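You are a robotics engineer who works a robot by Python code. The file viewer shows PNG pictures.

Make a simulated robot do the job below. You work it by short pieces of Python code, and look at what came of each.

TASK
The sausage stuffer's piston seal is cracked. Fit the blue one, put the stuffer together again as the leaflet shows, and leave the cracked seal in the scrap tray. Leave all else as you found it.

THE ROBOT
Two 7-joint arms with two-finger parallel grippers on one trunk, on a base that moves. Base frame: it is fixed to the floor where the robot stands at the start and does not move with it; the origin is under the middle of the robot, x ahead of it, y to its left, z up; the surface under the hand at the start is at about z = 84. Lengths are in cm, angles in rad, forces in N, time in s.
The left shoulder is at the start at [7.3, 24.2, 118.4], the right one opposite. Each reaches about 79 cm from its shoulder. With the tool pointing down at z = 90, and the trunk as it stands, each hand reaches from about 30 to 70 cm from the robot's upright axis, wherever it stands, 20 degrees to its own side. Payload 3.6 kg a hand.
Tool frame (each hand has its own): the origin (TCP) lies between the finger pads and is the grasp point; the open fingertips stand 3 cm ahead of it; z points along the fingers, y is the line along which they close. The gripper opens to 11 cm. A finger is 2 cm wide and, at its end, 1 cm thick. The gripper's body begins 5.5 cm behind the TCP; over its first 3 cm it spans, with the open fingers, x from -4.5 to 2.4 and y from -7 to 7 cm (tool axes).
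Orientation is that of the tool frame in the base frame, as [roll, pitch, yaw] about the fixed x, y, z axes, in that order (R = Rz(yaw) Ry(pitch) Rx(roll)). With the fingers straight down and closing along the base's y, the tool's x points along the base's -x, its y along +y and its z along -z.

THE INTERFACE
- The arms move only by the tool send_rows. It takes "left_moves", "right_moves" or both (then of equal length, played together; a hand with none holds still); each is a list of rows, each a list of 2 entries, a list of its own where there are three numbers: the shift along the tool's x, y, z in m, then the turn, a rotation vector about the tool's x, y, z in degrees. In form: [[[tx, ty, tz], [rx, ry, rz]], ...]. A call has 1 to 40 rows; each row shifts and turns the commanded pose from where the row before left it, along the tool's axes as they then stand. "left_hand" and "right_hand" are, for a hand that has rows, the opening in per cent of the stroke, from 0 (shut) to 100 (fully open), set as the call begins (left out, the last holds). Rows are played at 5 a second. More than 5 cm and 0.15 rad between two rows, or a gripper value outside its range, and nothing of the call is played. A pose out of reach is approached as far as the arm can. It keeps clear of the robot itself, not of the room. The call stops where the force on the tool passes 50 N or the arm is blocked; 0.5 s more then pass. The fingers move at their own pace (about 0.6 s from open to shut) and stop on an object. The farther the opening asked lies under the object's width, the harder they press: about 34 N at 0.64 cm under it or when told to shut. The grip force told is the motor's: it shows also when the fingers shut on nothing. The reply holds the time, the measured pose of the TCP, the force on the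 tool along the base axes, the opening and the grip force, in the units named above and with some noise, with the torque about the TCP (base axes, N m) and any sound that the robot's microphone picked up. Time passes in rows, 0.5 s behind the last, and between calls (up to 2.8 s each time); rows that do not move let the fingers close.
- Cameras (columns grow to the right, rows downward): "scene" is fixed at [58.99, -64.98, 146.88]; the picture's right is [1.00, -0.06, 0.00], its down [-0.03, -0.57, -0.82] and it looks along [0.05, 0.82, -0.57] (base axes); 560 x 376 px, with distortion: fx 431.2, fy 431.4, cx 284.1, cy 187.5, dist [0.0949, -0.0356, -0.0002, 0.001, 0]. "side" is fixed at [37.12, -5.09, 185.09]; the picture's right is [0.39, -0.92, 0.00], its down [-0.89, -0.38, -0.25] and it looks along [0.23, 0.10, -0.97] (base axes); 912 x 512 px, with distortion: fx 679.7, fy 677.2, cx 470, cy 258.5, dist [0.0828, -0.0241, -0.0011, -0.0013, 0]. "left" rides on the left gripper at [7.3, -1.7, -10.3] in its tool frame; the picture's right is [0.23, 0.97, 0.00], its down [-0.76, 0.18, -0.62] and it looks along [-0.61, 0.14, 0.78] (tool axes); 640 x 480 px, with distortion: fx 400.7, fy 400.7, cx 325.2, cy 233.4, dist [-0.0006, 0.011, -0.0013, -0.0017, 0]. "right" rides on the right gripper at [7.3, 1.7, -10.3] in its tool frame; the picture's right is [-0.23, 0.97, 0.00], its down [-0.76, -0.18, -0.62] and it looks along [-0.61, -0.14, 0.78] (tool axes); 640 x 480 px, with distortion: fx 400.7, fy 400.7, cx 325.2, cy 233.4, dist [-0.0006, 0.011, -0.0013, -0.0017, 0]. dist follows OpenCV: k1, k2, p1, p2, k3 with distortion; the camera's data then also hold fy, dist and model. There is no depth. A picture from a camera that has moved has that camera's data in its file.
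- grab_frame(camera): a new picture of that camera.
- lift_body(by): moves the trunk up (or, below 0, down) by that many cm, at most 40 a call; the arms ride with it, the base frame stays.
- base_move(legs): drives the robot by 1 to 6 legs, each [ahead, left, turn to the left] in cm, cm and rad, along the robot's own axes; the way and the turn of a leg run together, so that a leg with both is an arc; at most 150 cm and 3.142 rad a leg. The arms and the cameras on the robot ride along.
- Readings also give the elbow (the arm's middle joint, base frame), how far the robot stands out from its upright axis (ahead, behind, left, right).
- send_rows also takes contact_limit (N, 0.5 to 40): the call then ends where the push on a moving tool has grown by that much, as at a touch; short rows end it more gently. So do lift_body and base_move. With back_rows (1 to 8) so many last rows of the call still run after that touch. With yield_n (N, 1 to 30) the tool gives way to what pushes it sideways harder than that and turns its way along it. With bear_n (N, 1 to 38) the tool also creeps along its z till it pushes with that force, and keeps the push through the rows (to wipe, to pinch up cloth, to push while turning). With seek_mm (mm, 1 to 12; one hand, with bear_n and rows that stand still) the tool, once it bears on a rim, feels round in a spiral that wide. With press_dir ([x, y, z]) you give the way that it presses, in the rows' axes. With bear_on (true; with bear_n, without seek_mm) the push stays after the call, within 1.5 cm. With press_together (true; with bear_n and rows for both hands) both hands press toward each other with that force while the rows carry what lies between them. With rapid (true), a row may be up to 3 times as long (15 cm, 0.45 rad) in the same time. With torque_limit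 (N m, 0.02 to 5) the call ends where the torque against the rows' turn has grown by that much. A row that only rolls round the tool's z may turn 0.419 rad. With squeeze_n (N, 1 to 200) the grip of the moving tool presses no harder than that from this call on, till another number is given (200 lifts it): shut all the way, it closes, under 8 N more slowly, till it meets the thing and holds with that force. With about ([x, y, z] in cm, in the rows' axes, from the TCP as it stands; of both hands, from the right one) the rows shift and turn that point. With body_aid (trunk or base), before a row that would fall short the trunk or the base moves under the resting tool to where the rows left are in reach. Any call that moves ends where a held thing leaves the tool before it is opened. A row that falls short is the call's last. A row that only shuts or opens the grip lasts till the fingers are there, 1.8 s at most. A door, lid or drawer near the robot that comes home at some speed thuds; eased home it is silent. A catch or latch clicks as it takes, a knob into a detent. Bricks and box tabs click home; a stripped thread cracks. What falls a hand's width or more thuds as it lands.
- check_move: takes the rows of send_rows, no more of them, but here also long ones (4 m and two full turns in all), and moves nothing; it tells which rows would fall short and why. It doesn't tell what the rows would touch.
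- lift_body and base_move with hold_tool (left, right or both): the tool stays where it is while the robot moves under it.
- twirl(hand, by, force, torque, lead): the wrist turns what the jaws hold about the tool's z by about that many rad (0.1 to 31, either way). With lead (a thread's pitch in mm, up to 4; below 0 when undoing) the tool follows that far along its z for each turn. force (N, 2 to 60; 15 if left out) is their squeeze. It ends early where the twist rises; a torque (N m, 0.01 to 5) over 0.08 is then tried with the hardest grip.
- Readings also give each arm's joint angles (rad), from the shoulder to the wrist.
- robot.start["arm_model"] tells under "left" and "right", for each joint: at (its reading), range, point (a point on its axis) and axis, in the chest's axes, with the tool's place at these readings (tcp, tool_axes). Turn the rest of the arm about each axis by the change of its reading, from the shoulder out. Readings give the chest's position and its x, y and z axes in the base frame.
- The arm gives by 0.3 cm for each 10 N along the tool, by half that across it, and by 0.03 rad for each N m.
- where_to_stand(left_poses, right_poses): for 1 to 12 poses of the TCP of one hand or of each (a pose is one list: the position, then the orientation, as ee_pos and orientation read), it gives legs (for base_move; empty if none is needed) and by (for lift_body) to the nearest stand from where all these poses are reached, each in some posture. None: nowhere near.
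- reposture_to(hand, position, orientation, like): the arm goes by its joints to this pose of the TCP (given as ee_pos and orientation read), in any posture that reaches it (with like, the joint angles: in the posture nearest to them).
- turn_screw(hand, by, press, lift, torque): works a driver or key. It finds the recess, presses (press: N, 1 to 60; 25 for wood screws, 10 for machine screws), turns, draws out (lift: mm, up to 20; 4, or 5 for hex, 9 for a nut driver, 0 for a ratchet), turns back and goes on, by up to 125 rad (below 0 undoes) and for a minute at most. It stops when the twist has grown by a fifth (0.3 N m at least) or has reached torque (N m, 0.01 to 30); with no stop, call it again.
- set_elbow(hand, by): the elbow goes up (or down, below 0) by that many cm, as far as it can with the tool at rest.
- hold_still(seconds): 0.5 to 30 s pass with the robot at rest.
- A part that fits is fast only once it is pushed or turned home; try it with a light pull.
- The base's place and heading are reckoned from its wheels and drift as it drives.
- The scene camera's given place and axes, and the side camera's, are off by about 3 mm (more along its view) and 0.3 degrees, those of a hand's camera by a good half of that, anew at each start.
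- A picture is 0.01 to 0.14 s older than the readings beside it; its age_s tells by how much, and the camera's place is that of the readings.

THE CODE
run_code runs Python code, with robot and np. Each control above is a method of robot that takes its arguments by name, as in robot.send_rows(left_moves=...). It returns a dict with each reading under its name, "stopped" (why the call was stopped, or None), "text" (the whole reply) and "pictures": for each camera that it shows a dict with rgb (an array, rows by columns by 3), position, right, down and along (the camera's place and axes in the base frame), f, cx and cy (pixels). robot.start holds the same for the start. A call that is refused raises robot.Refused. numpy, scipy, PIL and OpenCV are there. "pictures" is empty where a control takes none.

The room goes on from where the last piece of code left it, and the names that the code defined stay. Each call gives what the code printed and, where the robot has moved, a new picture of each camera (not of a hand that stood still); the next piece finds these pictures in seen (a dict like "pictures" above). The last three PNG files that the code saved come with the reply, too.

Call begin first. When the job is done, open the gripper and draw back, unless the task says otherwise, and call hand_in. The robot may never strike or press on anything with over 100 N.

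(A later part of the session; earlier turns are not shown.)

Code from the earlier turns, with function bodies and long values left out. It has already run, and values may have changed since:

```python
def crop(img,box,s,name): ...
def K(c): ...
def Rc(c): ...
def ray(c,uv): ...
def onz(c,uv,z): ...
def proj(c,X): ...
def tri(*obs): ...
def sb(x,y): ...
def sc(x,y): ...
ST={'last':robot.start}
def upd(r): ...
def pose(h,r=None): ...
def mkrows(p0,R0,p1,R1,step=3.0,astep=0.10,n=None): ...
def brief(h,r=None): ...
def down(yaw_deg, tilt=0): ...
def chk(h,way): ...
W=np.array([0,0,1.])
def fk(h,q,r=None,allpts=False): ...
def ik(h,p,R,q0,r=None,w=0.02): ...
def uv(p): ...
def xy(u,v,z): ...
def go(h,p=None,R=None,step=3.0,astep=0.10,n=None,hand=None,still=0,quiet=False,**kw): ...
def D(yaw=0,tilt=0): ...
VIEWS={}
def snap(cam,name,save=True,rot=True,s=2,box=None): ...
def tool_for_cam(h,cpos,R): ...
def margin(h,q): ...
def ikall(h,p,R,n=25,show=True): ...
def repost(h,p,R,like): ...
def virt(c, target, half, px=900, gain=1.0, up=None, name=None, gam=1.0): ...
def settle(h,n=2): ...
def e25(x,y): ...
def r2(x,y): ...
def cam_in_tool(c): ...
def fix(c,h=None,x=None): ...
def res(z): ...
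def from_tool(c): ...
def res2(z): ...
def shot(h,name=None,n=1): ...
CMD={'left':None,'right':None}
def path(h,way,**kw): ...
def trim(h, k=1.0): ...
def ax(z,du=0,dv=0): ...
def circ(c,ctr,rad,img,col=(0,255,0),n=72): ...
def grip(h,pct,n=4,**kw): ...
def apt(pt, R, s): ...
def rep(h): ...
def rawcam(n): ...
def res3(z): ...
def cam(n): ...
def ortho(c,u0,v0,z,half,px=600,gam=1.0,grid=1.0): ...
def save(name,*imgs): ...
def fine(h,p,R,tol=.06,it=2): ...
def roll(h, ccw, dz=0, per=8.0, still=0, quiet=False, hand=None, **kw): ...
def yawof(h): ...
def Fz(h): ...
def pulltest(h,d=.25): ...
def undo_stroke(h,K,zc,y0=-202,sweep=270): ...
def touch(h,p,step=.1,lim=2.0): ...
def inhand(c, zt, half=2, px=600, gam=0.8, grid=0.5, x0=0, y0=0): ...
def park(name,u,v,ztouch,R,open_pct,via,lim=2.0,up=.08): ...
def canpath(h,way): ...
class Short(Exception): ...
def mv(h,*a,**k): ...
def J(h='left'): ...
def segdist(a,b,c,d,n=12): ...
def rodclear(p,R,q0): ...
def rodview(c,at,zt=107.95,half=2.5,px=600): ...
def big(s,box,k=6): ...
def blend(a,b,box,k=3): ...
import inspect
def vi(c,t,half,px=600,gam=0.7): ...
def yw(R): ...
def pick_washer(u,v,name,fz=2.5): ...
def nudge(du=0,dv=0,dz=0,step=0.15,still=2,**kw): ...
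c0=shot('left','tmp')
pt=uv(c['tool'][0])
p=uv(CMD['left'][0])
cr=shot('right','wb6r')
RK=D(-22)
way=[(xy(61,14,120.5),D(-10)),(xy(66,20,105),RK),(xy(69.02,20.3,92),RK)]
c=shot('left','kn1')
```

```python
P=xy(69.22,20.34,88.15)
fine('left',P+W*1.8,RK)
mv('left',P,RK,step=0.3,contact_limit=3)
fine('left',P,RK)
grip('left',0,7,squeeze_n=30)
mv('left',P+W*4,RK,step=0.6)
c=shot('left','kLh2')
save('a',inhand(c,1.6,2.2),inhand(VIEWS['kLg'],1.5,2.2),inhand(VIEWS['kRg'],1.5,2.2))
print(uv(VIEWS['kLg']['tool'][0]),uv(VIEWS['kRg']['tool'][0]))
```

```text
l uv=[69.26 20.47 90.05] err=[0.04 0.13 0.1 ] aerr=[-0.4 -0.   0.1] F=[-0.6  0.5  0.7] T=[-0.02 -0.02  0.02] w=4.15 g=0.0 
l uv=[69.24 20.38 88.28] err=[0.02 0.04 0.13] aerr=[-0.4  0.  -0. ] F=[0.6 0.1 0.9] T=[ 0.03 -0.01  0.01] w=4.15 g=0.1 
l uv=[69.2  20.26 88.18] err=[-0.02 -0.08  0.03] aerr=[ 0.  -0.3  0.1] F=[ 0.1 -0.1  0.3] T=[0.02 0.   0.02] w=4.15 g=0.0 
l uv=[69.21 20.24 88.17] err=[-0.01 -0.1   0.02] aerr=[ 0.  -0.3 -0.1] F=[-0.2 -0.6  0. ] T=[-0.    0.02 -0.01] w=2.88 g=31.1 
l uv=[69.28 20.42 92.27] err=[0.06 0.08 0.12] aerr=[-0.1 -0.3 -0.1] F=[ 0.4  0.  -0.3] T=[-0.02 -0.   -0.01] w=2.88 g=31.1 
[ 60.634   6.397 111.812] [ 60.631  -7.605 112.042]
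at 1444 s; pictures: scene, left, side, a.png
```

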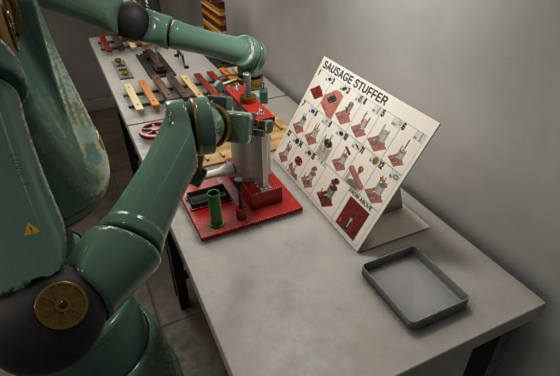

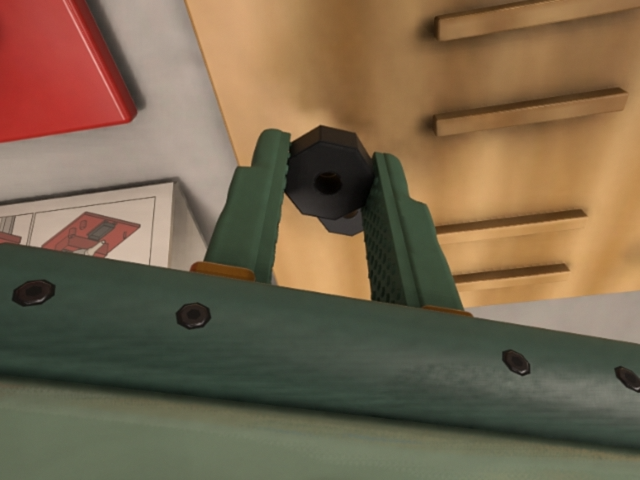

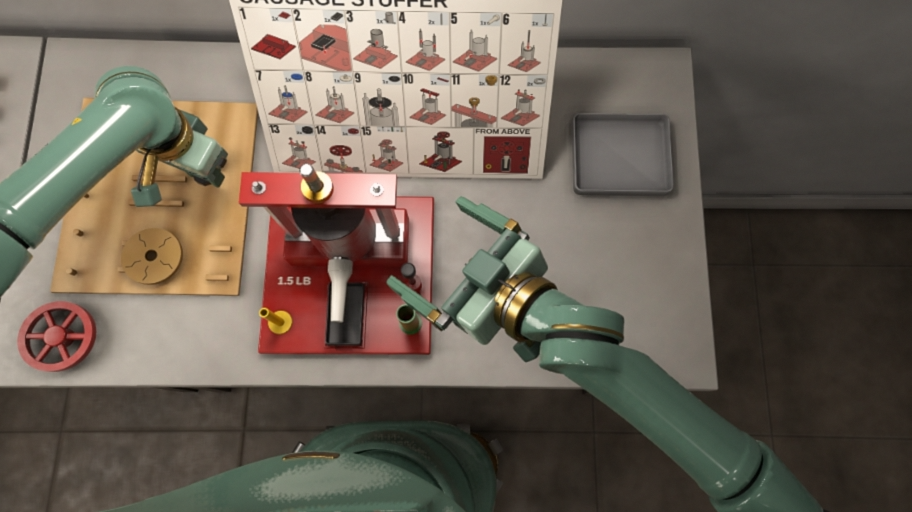

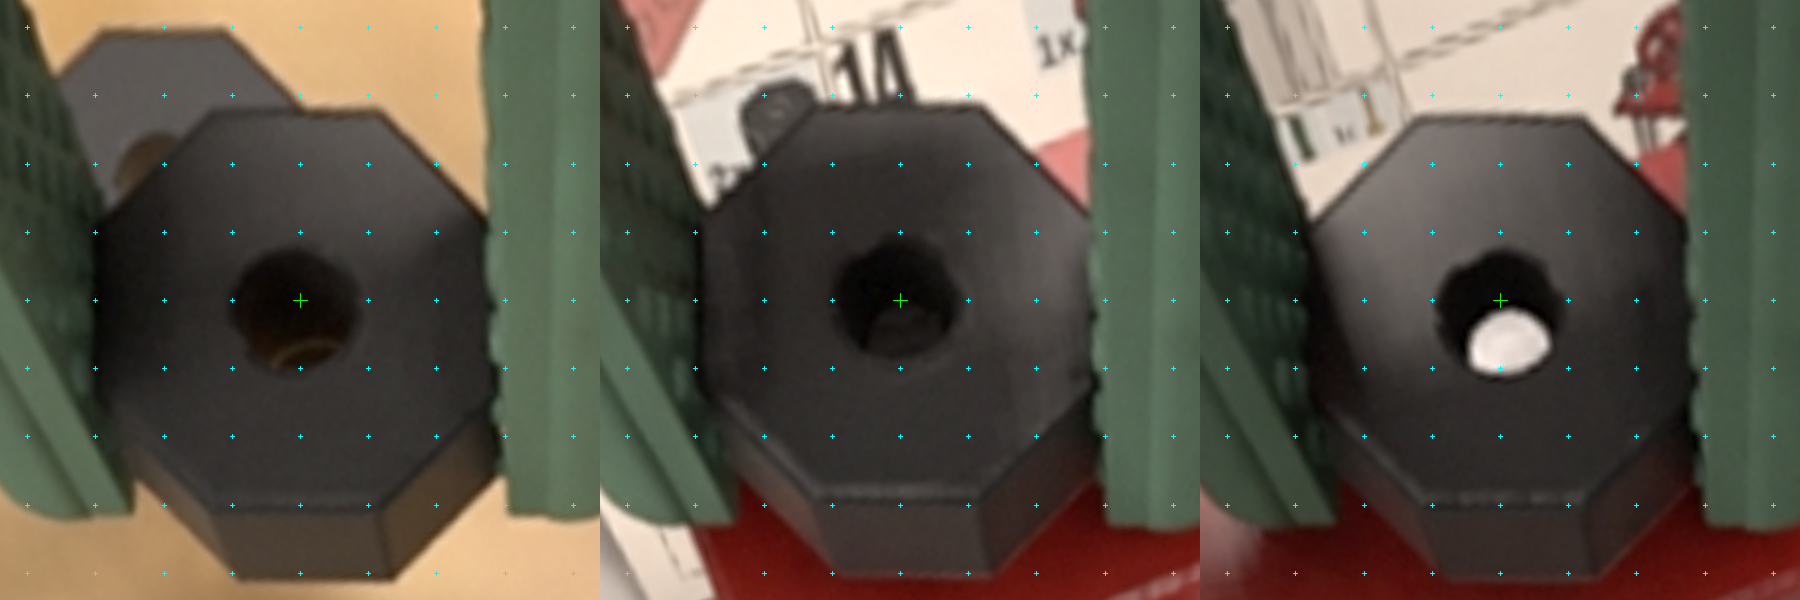

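```python
way=[(xy(66,19,104),RK),(xy(62,14,116),RK),(xy(60.68,6.38,116),RK)]
print(canpath('left',way))
path('left',way,step=2)
fine('left',xy(60.68,6.38,115.6),RK)
c1=shot('left','kL3')
fine('left',xy(60.68,6.38,113.6),RK)
c=shot('left','kL4'); cr=shot('right','kL4r')
p1=uv(c1['tool'][0]); pt=uv(c['tool'][0]); print(p1,pt)
save('a',inhand(c1,p1[2]-108.55,1.5,grid=0.25),inhand(c,pt[2]-108.55,1.5,grid=0.25),vi(cr,xy(60.62,6.41,110),2))
```

```text
True
l uv=[ 60.66   6.26 115.92] err=[-0.02 -0.12 -0.08] aerr=[ 0.  -0.3 -0.1] F=[-0.   0.2 -0.4] T=[-0.01  0.03  0.  ] w=2.88 g=31.0 
l uv=[ 60.83   6.41 115.56] err=[ 0.15  0.03 -0.04] aerr=[-0.3  0.5 -0. ] F=[-0.1 -0.6  1.4] T=[ 0.    0.   -0.01] w=2.88 g=31.5 
l uv=[ 60.69   6.42 113.61] err=[0.01 0.04 0.01] aerr=[ 0.  -0.2 -0. ] F=[-0.5  0.1  0.6] T=[-0.01 -0.01  0.01] w=2.88 g=31.0 
[ 60.766   6.431 115.577] [ 60.643   6.395 113.619]
at 1456 s; pictures: scene, left, side, a.png
```

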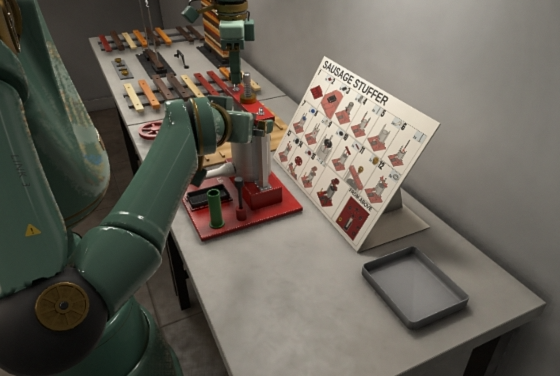

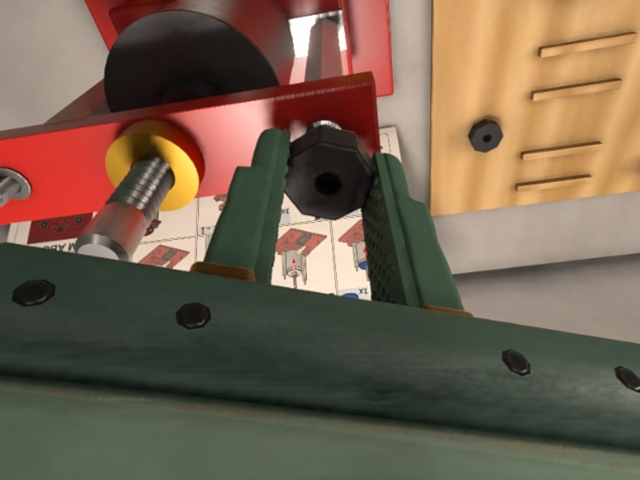

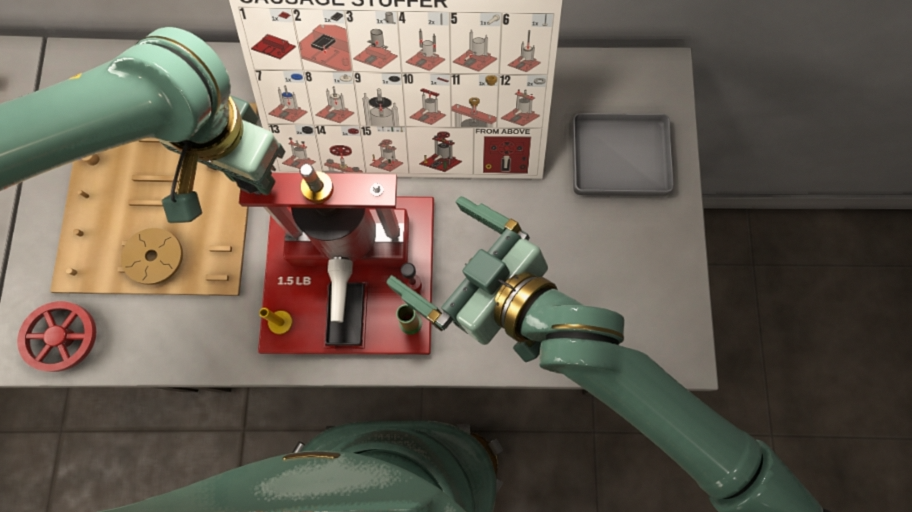

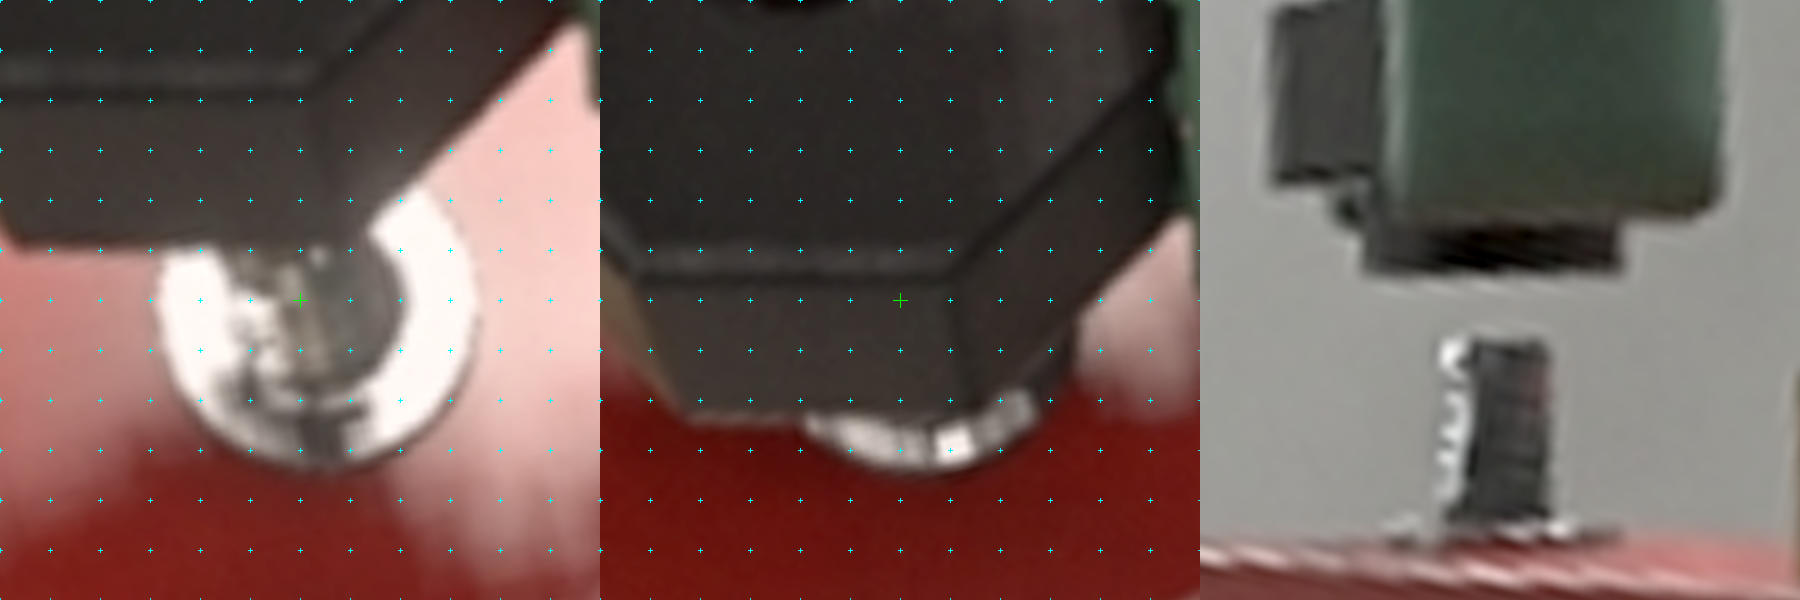

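```python
nudge(-0.02,-0.06,-0.1,step=0.1)
p=uv(CMD['left'][0])
touch('left',xy(p[0],p[1],112.0),step=0.08,lim=2.5)
c=shot('left','kL5'); cr=shot('right','kL5r')
pt=uv(c['tool'][0]); print(pt)
save('a',inhand(c,1.6,2.2),vi(cr,xy(60.62,6.41,109.5),2))
```

```text
l uv=[ 60.78   6.23 113.57] err=[ 0.12 -0.09  0.07] aerr=[ 0.  -0.2 -0. ] F=[ 0.5 -0.4 -0.9] T=[ 0.02 -0.01  0.03] w=2.88 g=31.2 
l uv=[ 60.63   6.36 112.37] err=[-0.03  0.04  0.  ] aerr=[-0.  -0.3 -0. ] F=[ 0.7 -0.8 -2. ] T=[-0.01 -0.05 -0.01] w=2.88 g=31.1 TOUCH 
[ 60.674   6.286 112.346]
at 1461 s; pictures: scene, left, side, a.png
```

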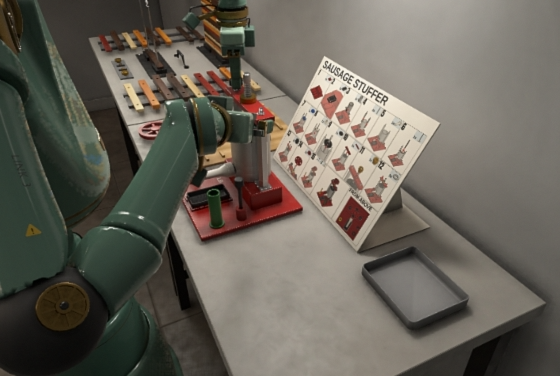

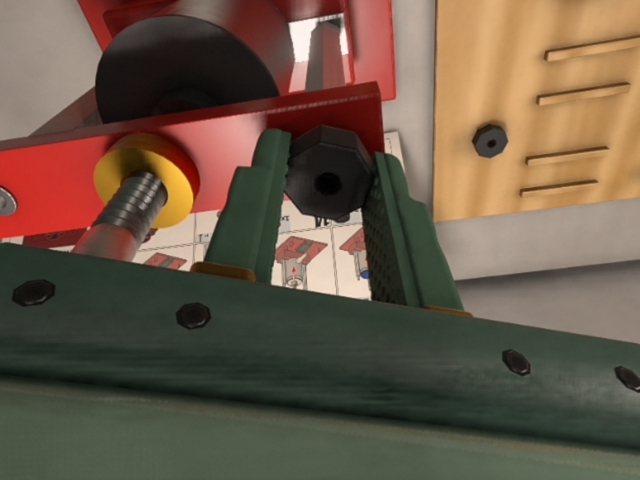

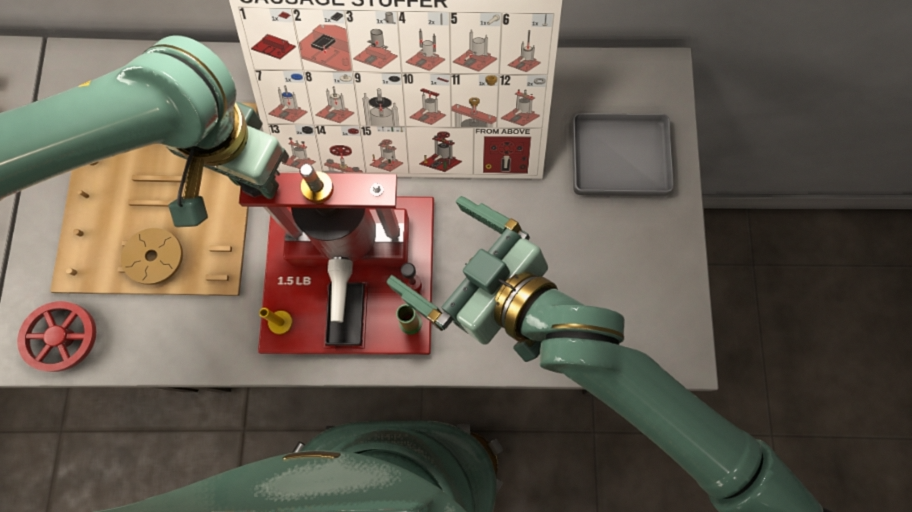

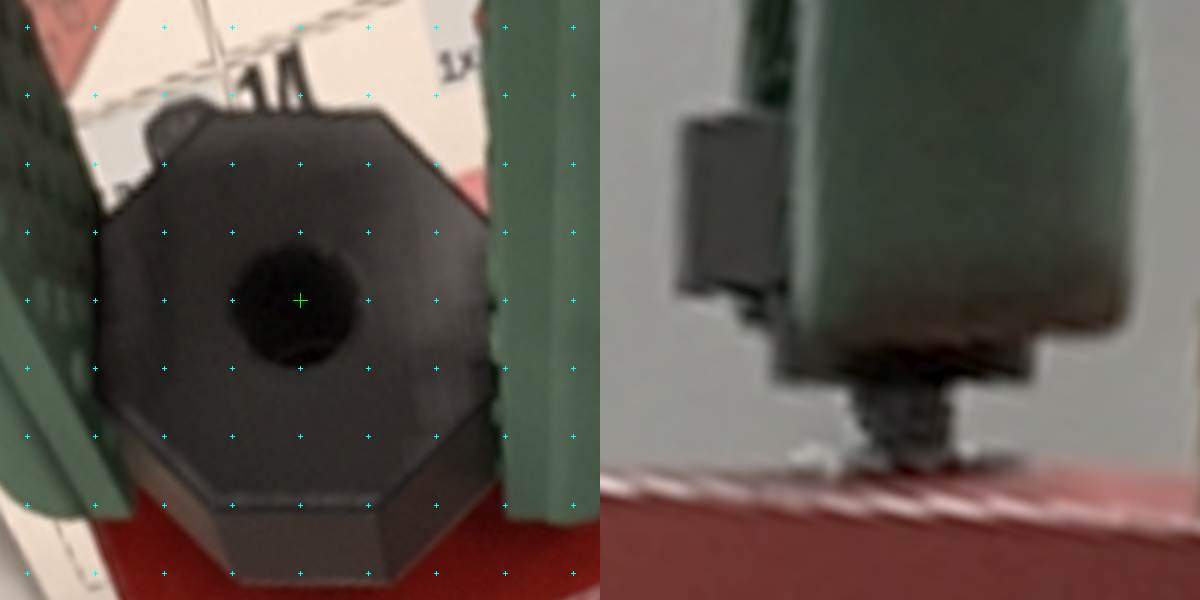

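```python
nudge(0,0,-0.06,still=2)
r=roll('left',-90,dz=-0.03,per=8,still=2,torque_limit=0.25)
print(yawof('left') if yawof.__code__.co_argcount==1 else None)
cr=shot('right','tmp')
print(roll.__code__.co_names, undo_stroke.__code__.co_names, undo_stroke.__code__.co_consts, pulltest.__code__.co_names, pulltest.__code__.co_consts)
save('a',vi(cr,xy(60.62,6.41,109.5),2))
```

```text
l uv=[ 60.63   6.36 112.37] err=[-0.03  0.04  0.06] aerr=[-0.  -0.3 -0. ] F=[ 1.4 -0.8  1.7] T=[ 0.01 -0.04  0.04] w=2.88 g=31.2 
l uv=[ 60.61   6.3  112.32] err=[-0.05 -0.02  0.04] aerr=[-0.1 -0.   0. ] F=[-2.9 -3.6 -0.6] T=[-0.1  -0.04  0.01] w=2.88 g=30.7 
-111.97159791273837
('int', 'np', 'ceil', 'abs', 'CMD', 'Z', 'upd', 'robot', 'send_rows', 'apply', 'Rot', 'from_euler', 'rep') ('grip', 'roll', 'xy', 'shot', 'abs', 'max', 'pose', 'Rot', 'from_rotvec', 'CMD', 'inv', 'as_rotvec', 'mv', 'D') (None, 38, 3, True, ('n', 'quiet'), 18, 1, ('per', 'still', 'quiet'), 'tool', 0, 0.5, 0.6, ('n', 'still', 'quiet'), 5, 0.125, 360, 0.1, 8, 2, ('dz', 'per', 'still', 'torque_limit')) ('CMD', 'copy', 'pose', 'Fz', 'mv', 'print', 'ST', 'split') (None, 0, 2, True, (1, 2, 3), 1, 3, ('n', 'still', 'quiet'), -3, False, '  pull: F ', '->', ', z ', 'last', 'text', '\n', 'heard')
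at 1465 s; pictures: scene, left, side, a.png
```

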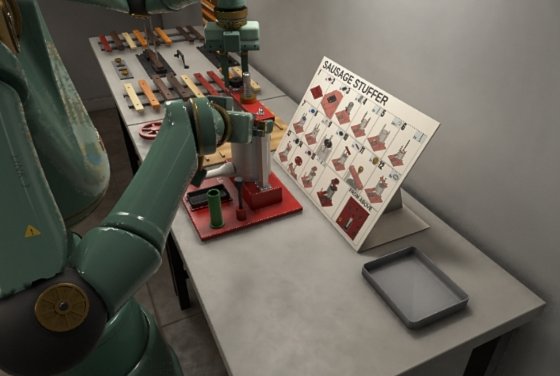

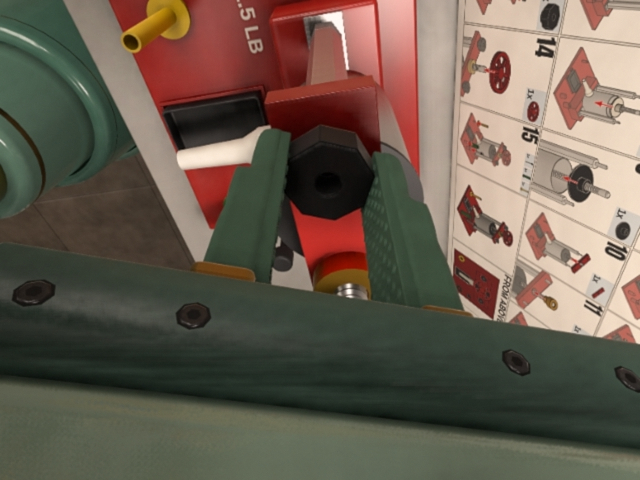

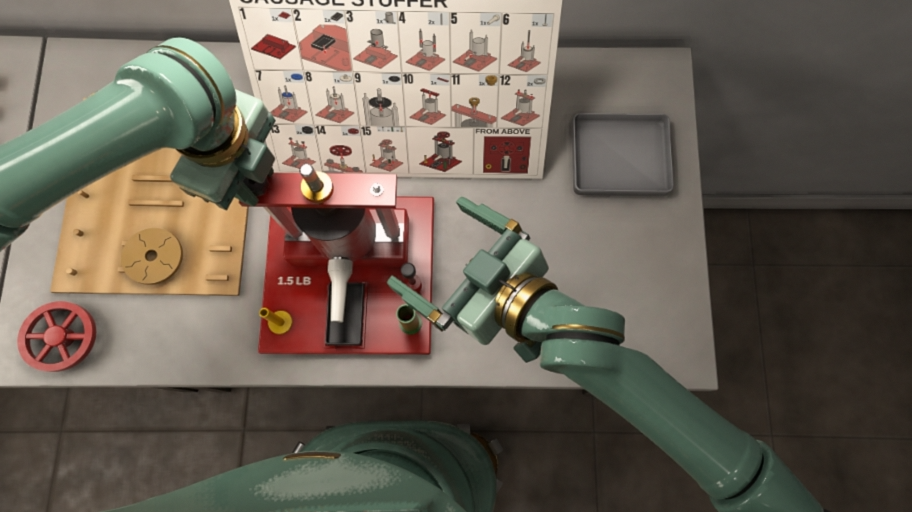

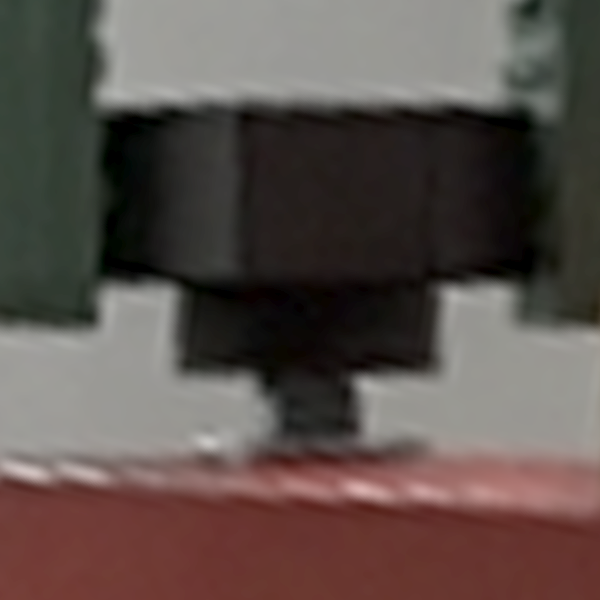

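```python
def curyaw(h='left'):
    y=yawof(h)
    return y-360 if y>100 else y
def do_stroke(K,zc,y0=68,sweep=270,tl=0.15,push=0.05,per=8):
    h='left'
    grip(h,38,4,quiet=True)
    if CMD[h] is None: mv(h,pose(h)[0],pose(h)[1],still=1,quiet=True)
    dy=y0-curyaw()
    if abs(dy)>1: roll(h,dy,per=15,still=1,quiet=True)
    fine(h,xy(K[0],K[1],zc),D(y0))
    grip(h,0,6,squeeze_n=30)
    r=roll(h,-sweep,dz=-0.125*sweep/360-push,per=per,still=2,torque_limit=tl)
    print('   yaw',round(curyaw(),1),'stopped',ST['left'].get('stopped') if isinstance(ST.get('left'),dict) else None)
    return r
KLn=(60.62,6.38)
r=do_stroke(KLn,112.3)
pulltest('left')
cr=shot('right','tmp')
save('a',vi(cr,xy(60.62,6.41,109.5),2))
print(ST.keys())
```

```text
l uv=[ 60.54   6.49 112.35] err=[-0.08  0.11  0.05] aerr=[-0.1  0.3  0.4] F=[ 0.2 -0.5 -0.1] T=[ 0.   -0.04 -0.03] w=4.18 g=0.1 
l uv=[ 60.58   6.5  112.33] err=[-0.04  0.12  0.03] aerr=[-0.4 -0.2 -0.1] F=[3.  1.8 0. ] T=[-0.03 -0.09  0.  ] w=2.89 g=29.7 
l uv=[ 60.51   6.43 112.16] err=[-0.11  0.05  0.  ] aerr=[ 0.  -0.1  0.1] F=[ 0.7 -1.6  0.7] T=[-0.01 -0.01 -0.04] w=2.89 g=29.6 
   yaw -201.9 stopped None
  pull: F 0.7->-5.6, z 112.16->112.16 []
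dict_keys(['last'])
at 1484 s; pictures: scene, left, side, a.png
```

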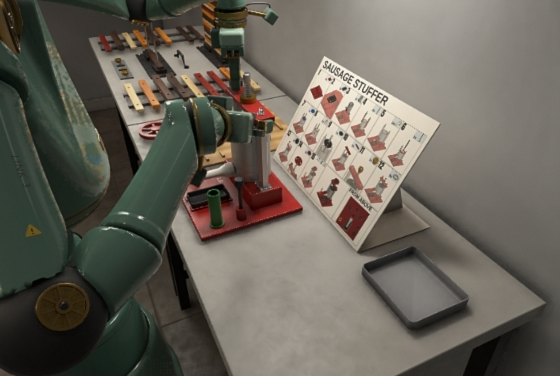

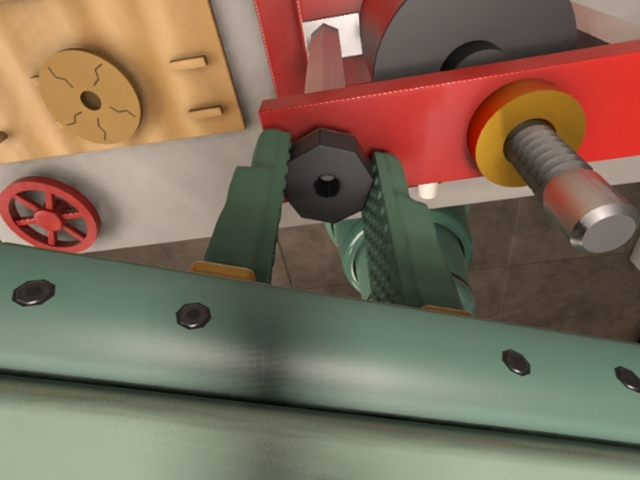

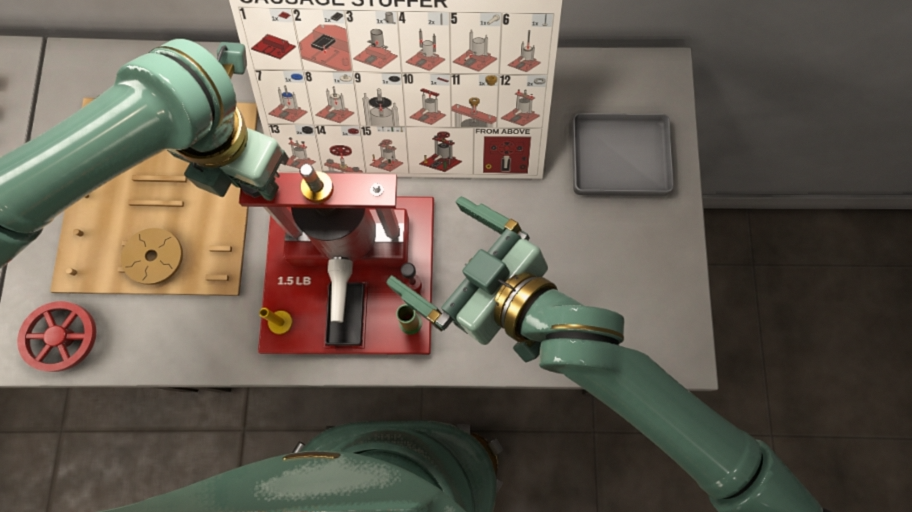

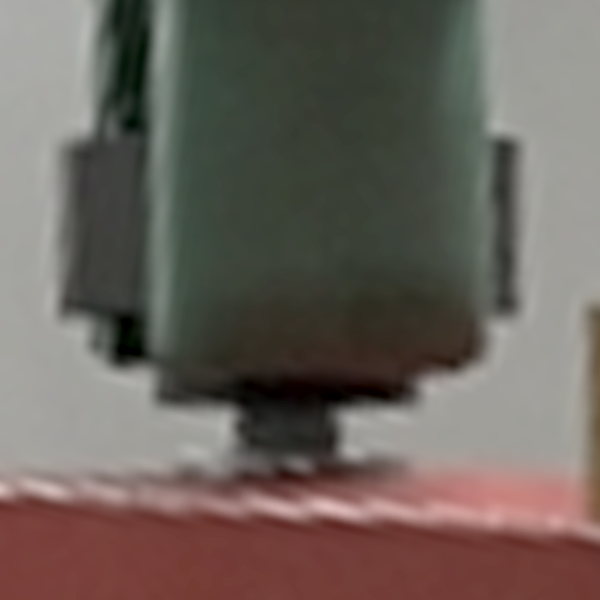

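```python
ims=[]
zc=112.2
for k in range(5):
    r=do_stroke(KLn,zc,push=0.03)
    cr=shot('right','tmp'); ims.append(vi(cr,xy(60.62,6.41,109.5),2,360))
    zc=max(zc-0.094,111.95)
    if CMD['left'] is None or abs(curyaw()+202)>4: 
        print(ST['last']['text']); break
save('a',*ims)
```

```text
l uv=[ 60.67   6.52 112.14] err=[ 0.05  0.14 -0.06] aerr=[ 0.  -0.2  0.1] F=[ 0.7  0.9 -0.2] T=[-0.01  0.01 -0.01] w=4.15 g=0.0 
l uv=[ 60.61   6.48 112.13] err=[-0.01  0.1  -0.07] aerr=[-0.  -0.3  0.1] F=[ 3.3 -2.8  0.9] T=[-0.04 -0.05 -0.02] w=2.87 g=29.5 
l uv=[ 60.5    6.48 112.19] err=[-0.12  0.1   0.11] aerr=[ 0.  -0.1 -0. ] F=[1.7 0.  0.5] T=[-0.01 -0.01  0.02] w=2.87 g=29.7 
   yaw -202.0 stopped None
l uv=[ 60.58   6.42 112.07] err=[-0.04  0.04 -0.04] aerr=[ 0.1 -0.   0.1] F=[ 0.2 -0.6  0.1] T=[ 0.02 -0.01  0.01] w=4.17 g=0.1 
l uv=[ 60.62   6.42 112.03] err=[ 0.    0.04 -0.08] aerr=[ 0.1 -0.   0.1] F=[3.1 1.3 1.2] T=[ 0.02 -0.03  0.  ] w=2.86 g=29.3 
l uv=[ 60.53   6.44 111.83] err=[-0.09  0.06 -0.15] aerr=[-0.1  0.   0.1] F=[ 0.4 -1.3 -2. ] T=[-0.03 -0.04  0.  ] w=2.86 g=29.5 
   yaw -201.9 stopped None
l uv=[ 60.52   6.48 112.  ] err=[-0.1   0.1  -0.01] aerr=[ 0.  -0.1 -0.1] F=[-0.4  1.4 -0.5] T=[ 0.01 -0.01  0.  ] w=4.15 g=0.0 
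l uv=[ 60.61   6.43 112.07] err=[-0.01  0.05  0.06] aerr=[ 0.  -0.1 -0.1] F=[ 2.7 -1.5  0.6] T=[ 0.01 -0.02  0.05] w=2.87 g=29.5 
l uv=[ 60.44   6.39 111.87] err=[-0.18  0.01 -0.02] aerr=[-0.1 -0.   0.2] F=[ 1.8 -0.7  1.4] T=[-0.01 -0.03  0.01] w=2.87 g=29.9 
   yaw -201.8 stopped None
l uv=[ 60.69   6.51 111.84] err=[ 0.07  0.13 -0.11] aerr=[-0.1 -0.2 -0.2] F=[-0.9  0.2  1. ] T=[0.04 0.02 0.02] w=4.16 g=0.1 
l uv=[ 60.5    6.55 111.87] err=[-0.12  0.17 -0.08] aerr=[-0.1 -0.1 -0.2] F=[-0.1  2.6  0.4] T=[ 0.03 -0.    0.01] w=2.88 g=30.0 
l uv=[ 60.51   6.53 111.84] F=[-2.  -0.1  0.7] T=[-0.   -0.01 -0.07] w=2.88 g=29.7 STOP stopped in row 33 (left hand): the torque grew by the amount asked; the commanded pose is now the measured one 
   yaw -186.9 stopped None
t: 1557.5
left_ee_pos: [53.2, 29.56, 111.84]
left_orientation: [-3.141, -0.001, 0.281]
left_contact_force: [-0.7, -0.8, 0.3]
left_mean force: [-1.61, 0.08, 0.41]
left_wrist_torque: [0.01, 0.0, 0.0]
left_gripper_width: 2.88
left_finger_force: 29.6
left_joint angles: [1.236, 0.347, -1.171, 1.649, 2.093, -2.344, -1.234]
left_elbow: [30.82, 46.59, 123.93]
right_ee_pos: [53.93, 5.48, 111.99]
right_orientation: [3.138, 1.152, -1.836]
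right_contact_force: [-0.4, 0.0, -0.2]
right_mean force: [-0.02, -0.23, 0.24]
right_wrist_torque: [0.0, 0.0, -0.04]
right_gripper_width: 11.0
right_finger_force: 0.1
right_joint angles: [0.003, 0.955, -0.377, 2.443, 1.038, -0.75, 0.222]
right_elbow: [40.26, -38.19, 115.39]
trunk travel left (down, up): [-45.5, 30.8]
robot x, y, heading: [15.09, 3.57, 0.426]
stands out: [55.5, 32.4, 39.3, 56.6]
chest position: [16.53, 4.71, 134.26]
chest axes: [[0.9099, 0.4124, -0.0446], [-0.4128, 0.9108, 0.0], [0.0406, 0.0184, 0.999]]
at 1558 s; pictures: scene, left, side, a.png
```

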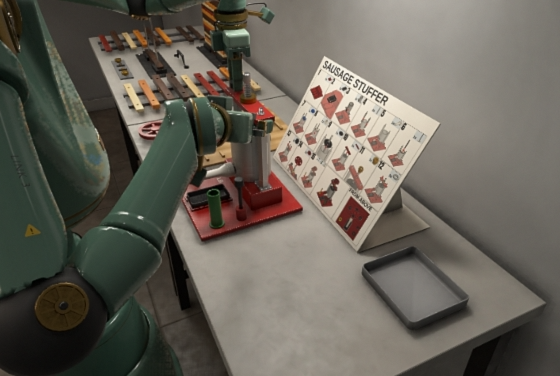

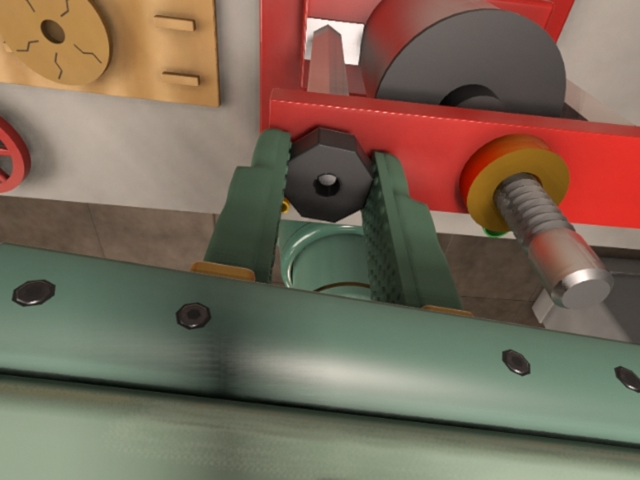

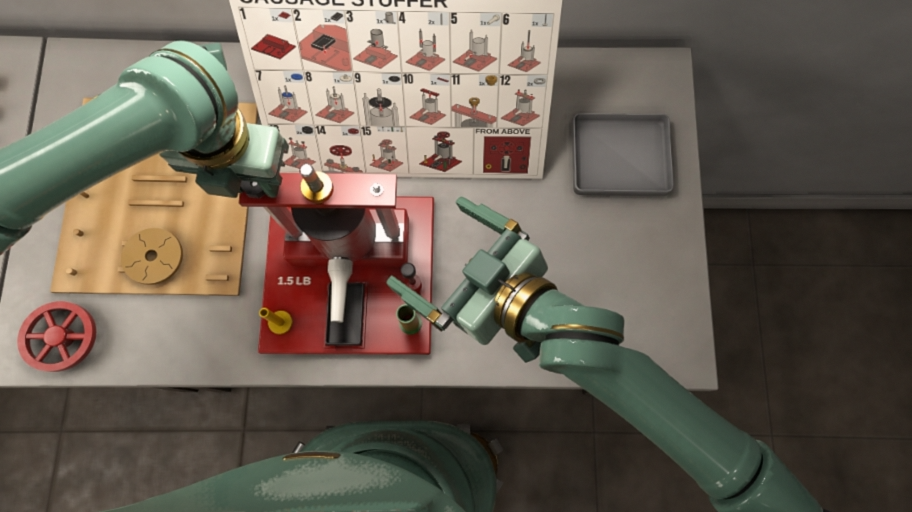

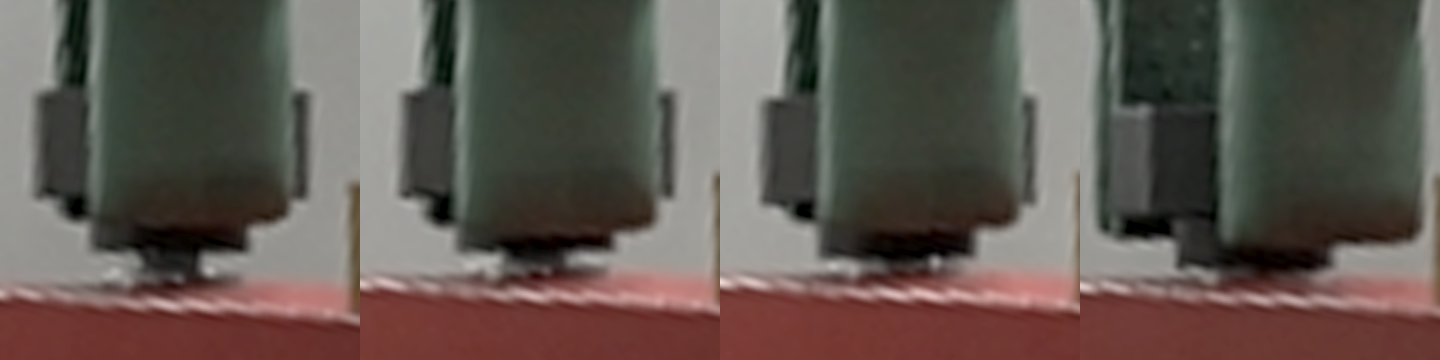

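```python
def Tz(h='left'): return ST['last'][h+'_wrist_torque'][2]
mv('left',pose('left')[0],pose('left')[1],still=1,quiet=True)
for k in range(7):
    roll('left',-2,per=1,still=2,quiet=True)
    t=[l for l in ST['last']['text'].split('\n') if 'heard' in l or 'sound' in l]
    print(k,round(curyaw(),1),ST['last']['left_wrist_torque'],ST['last']['left_gripper_width'],t)
    if abs(Tz())>0.28: break
c=shot('left','kL6'); cr=shot('right','kL6r')
save('a',inhand(c,1.55,2.2),vi(cr,xy(60.62,6.41,109.5),2))
```

```text
0 -188.5 [0.02, 0.02, 0.09] 2.88 []
1 -190.4 [0.01, 0.01, 0.08] 2.88 []
2 -192.2 [0.01, -0.04, 0.09] 2.88 []
3 -194.3 [0.03, 0.03, 0.08] 2.88 []
4 -196.3 [0.0, -0.01, 0.15] 2.88 []
5 -198.3 [0.01, 0.0, 0.1] 2.88 []
6 -200.1 [0.0, -0.01, 0.18] 2.88 []
at 1565 s; pictures: scene, left, side, a.png
```

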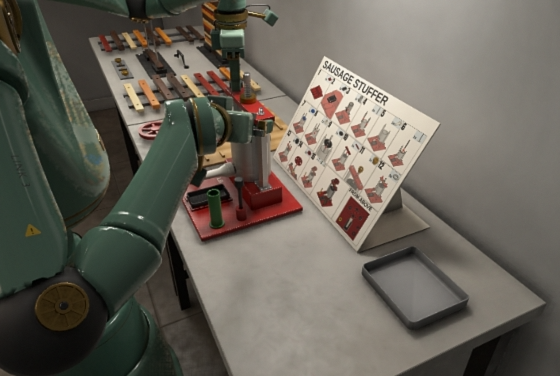

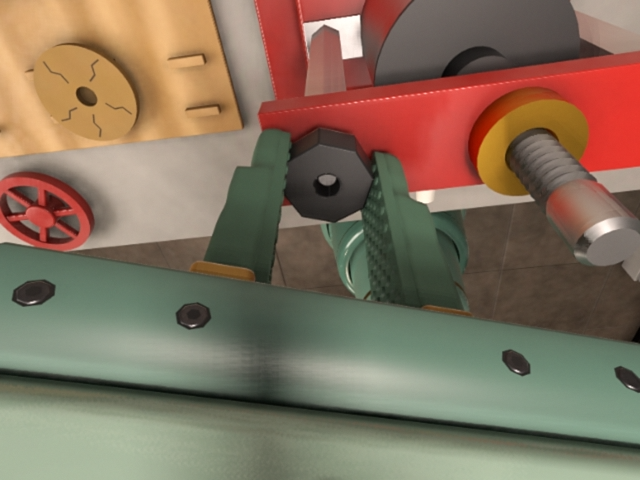

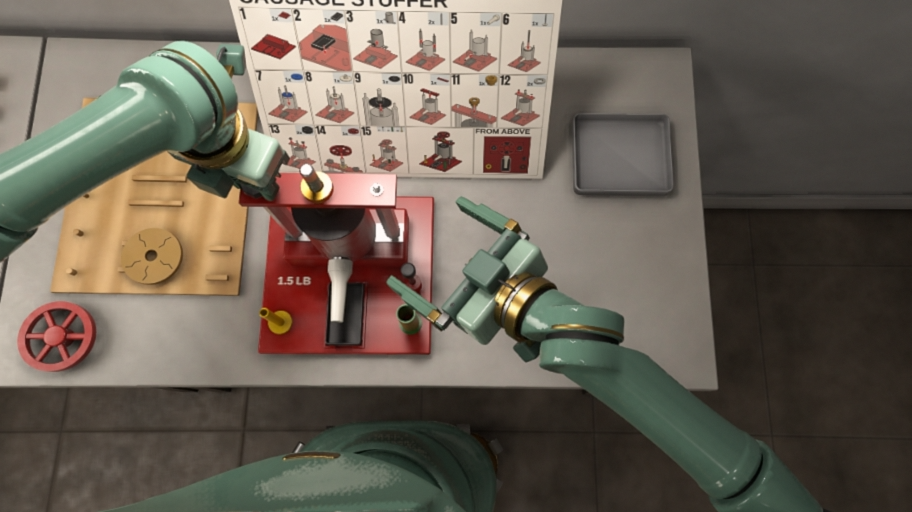

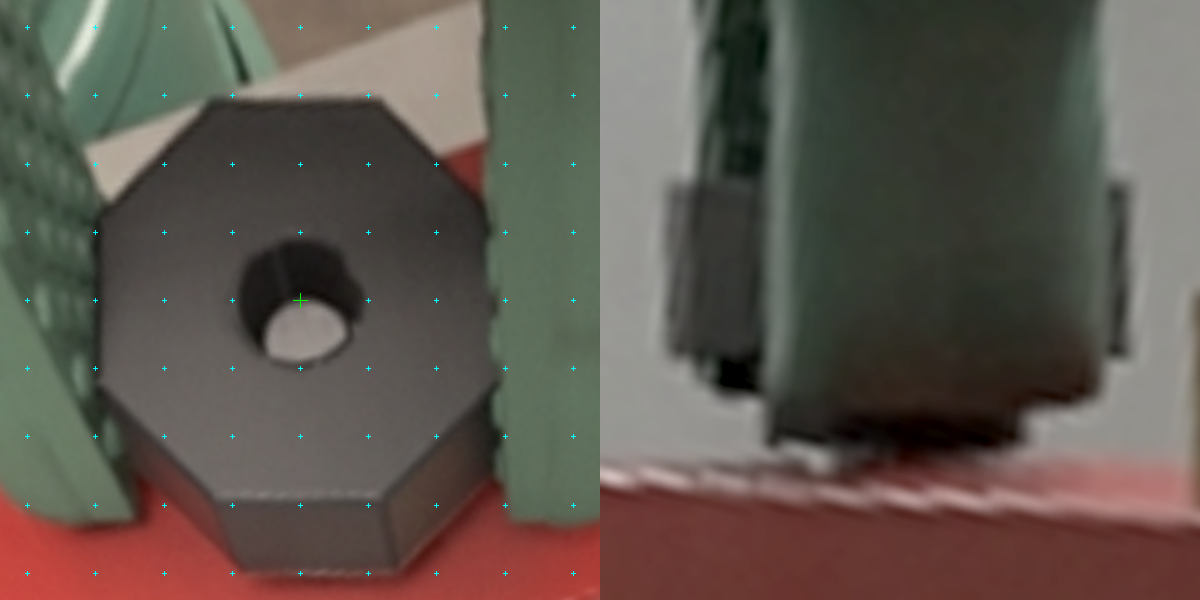

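```python
def regrip(K,zc,y0):
    h='left'
    grip(h,38,4,quiet=True)
    if CMD[h] is None: mv(h,pose(h)[0],pose(h)[1],still=1,quiet=True)
    dy=y0-curyaw()
    if abs(dy)>1: roll(h,dy,per=15,still=1,quiet=True)
    fine(h,xy(K[0],K[1],zc),D(y0))
    grip(h,0,6,squeeze_n=34)
def snug(n,deg,tmax):
    for k in range(n):
        roll('left',-deg,per=1.5,still=2,quiet=True)
        t=[l for l in ST['last']['text'].split('\n') if 'heard' in l or 'sound' in l]
        print(k,round(curyaw(),1),ST['last']['left_wrist_torque'],ST['last']['left_gripper_width'],ST['last']['left_contact_force'],t)
        if abs(Tz())>tmax or t: break
regrip(KLn,111.88,curyaw()+180)
snug(12,3,0.3)
c=shot('left','kL7')
save('a',inhand(c,1.55,2.2))
```

```text
l uv=[ 60.65   6.39 111.97] err=[0.03 0.01 0.09] aerr=[ 0.   0.3 -0.1] F=[ 0.7  0.2 -0.1] T=[ 0.    0.   -0.02] w=4.17 g=0.1 
l uv=[ 60.64   6.44 111.95] err=[0.02 0.06 0.07] aerr=[-0.2 -0.  -0.1] F=[ 1.  -1.7 -0.7] T=[-0.05 -0.06  0.01] w=2.87 g=34.1 
0 -23.2 [-0.03, -0.02, 0.11] 2.87 [0.9, -0.3, 0.3] []
1 -26.1 [0.02, 0.02, 0.13] 2.87 [1.3, -0.7, 0.9] []
2 -29.2 [0.0, -0.03, 0.05] 2.87 [-1.4, -0.4, 1.4] []
3 -32.2 [-0.02, -0.05, 0.13] 2.87 [0.6, -3.3, 0.3] []
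4 -35.3 [0.02, -0.01, 0.13] 2.87 [-2.1, -3.0, 0.2] []
5 -38.1 [0.03, -0.02, 0.11] 2.87 [-2.2, -1.4, -0.2] []
6 -41.1 [0.06, 0.0, 0.09] 2.87 [-1.5, -1.8, -0.2] []
7 -44.0 [0.05, -0.03, 0.14] 2.87 [-1.9, -2.5, -0.6] []
8 -47.1 [0.05, -0.05, 0.16] 2.87 [-2.3, -2.5, 1.1] []
9 -50.4 [0.03, -0.04, 0.17] 2.87 [-1.5, -3.3, 0.0] []
10 -53.0 [0.04, -0.08, 0.14] 2.87 [-2.5, -3.1, 0.3] []
11 -56.1 [0.05, 0.0, 0.18] 2.87 [0.8, -3.0, 0.6] []
at 1585 s; pictures: scene, left, side, a.png
```

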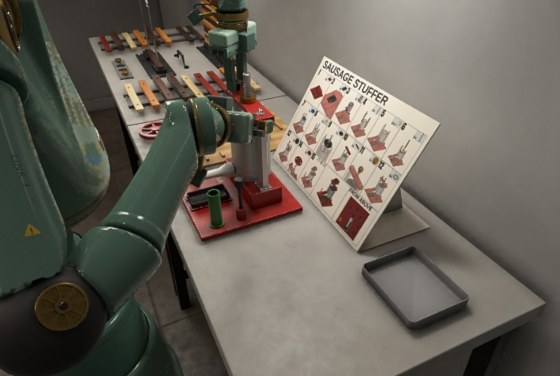

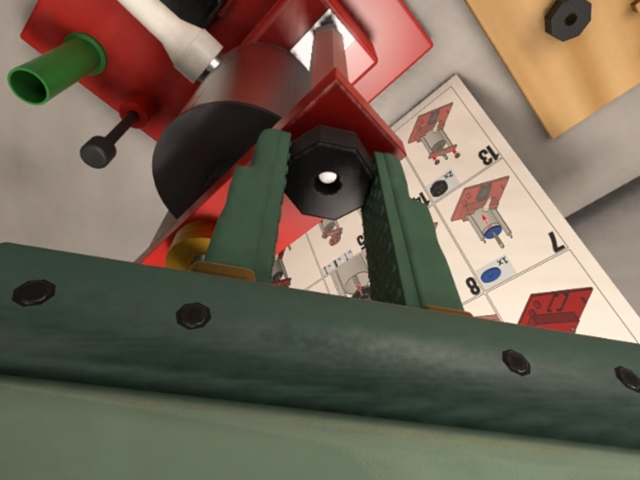

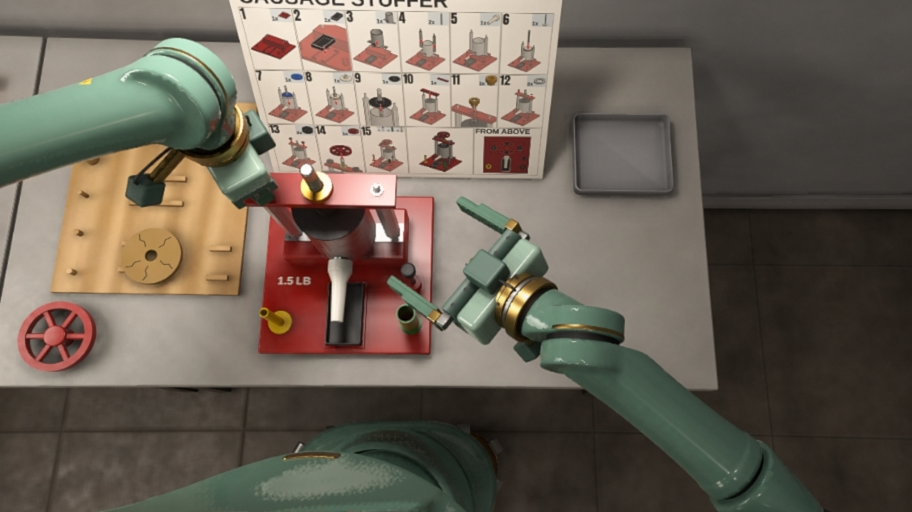

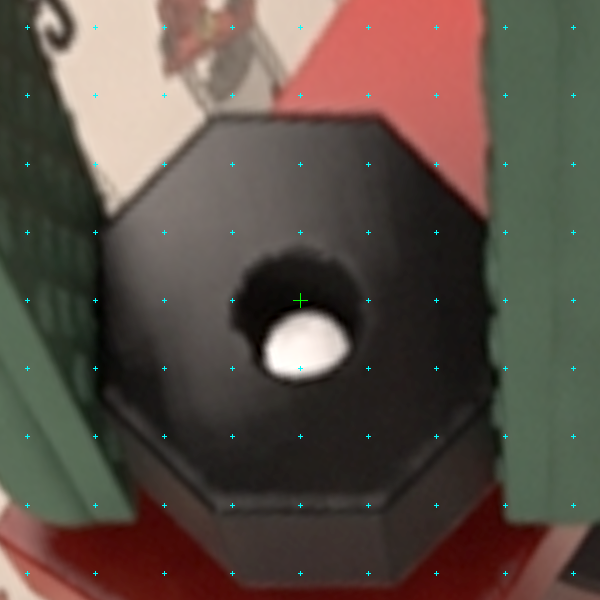

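```python
snug(12,4,0.25)
cr=shot('right','kL8r')
save('a',vi(cr,xy(60.62,6.41,109.5),2))
```

```text
0 -60.2 [0.05, 0.04, 0.16] 2.87 [-1.0, -3.1, 0.8] []
1 -64.1 [0.05, -0.03, 0.17] 2.87 [-1.2, -3.7, -0.3] []
2 -67.9 [0.05, -0.02, 0.13] 2.87 [-2.4, -4.8, 0.1] []
3 -71.9 [-0.02, -0.03, 0.16] 2.87 [0.5, -2.7, 0.2] []
4 -75.9 [0.04, -0.01, 0.14] 2.87 [-1.0, -2.9, -0.3] []
5 -79.9 [0.08, -0.03, 0.18] 2.87 [-1.8, -2.9, 0.2] []
6 -84.0 [0.08, 0.0, 0.2] 2.87 [-1.5, -4.8, -1.0] []
7 -87.9 [0.05, -0.03, 0.22] 2.87 [-0.9, -3.8, -0.1] []
8 -91.8 [-0.01, -0.04, 0.18] 2.87 [-1.7, -4.7, 0.4] []
9 -95.8 [0.03, -0.02, 0.27] 2.87 [-2.1, -4.8, -0.2] []
at 1597 s; pictures: scene, left, side, a.png
```

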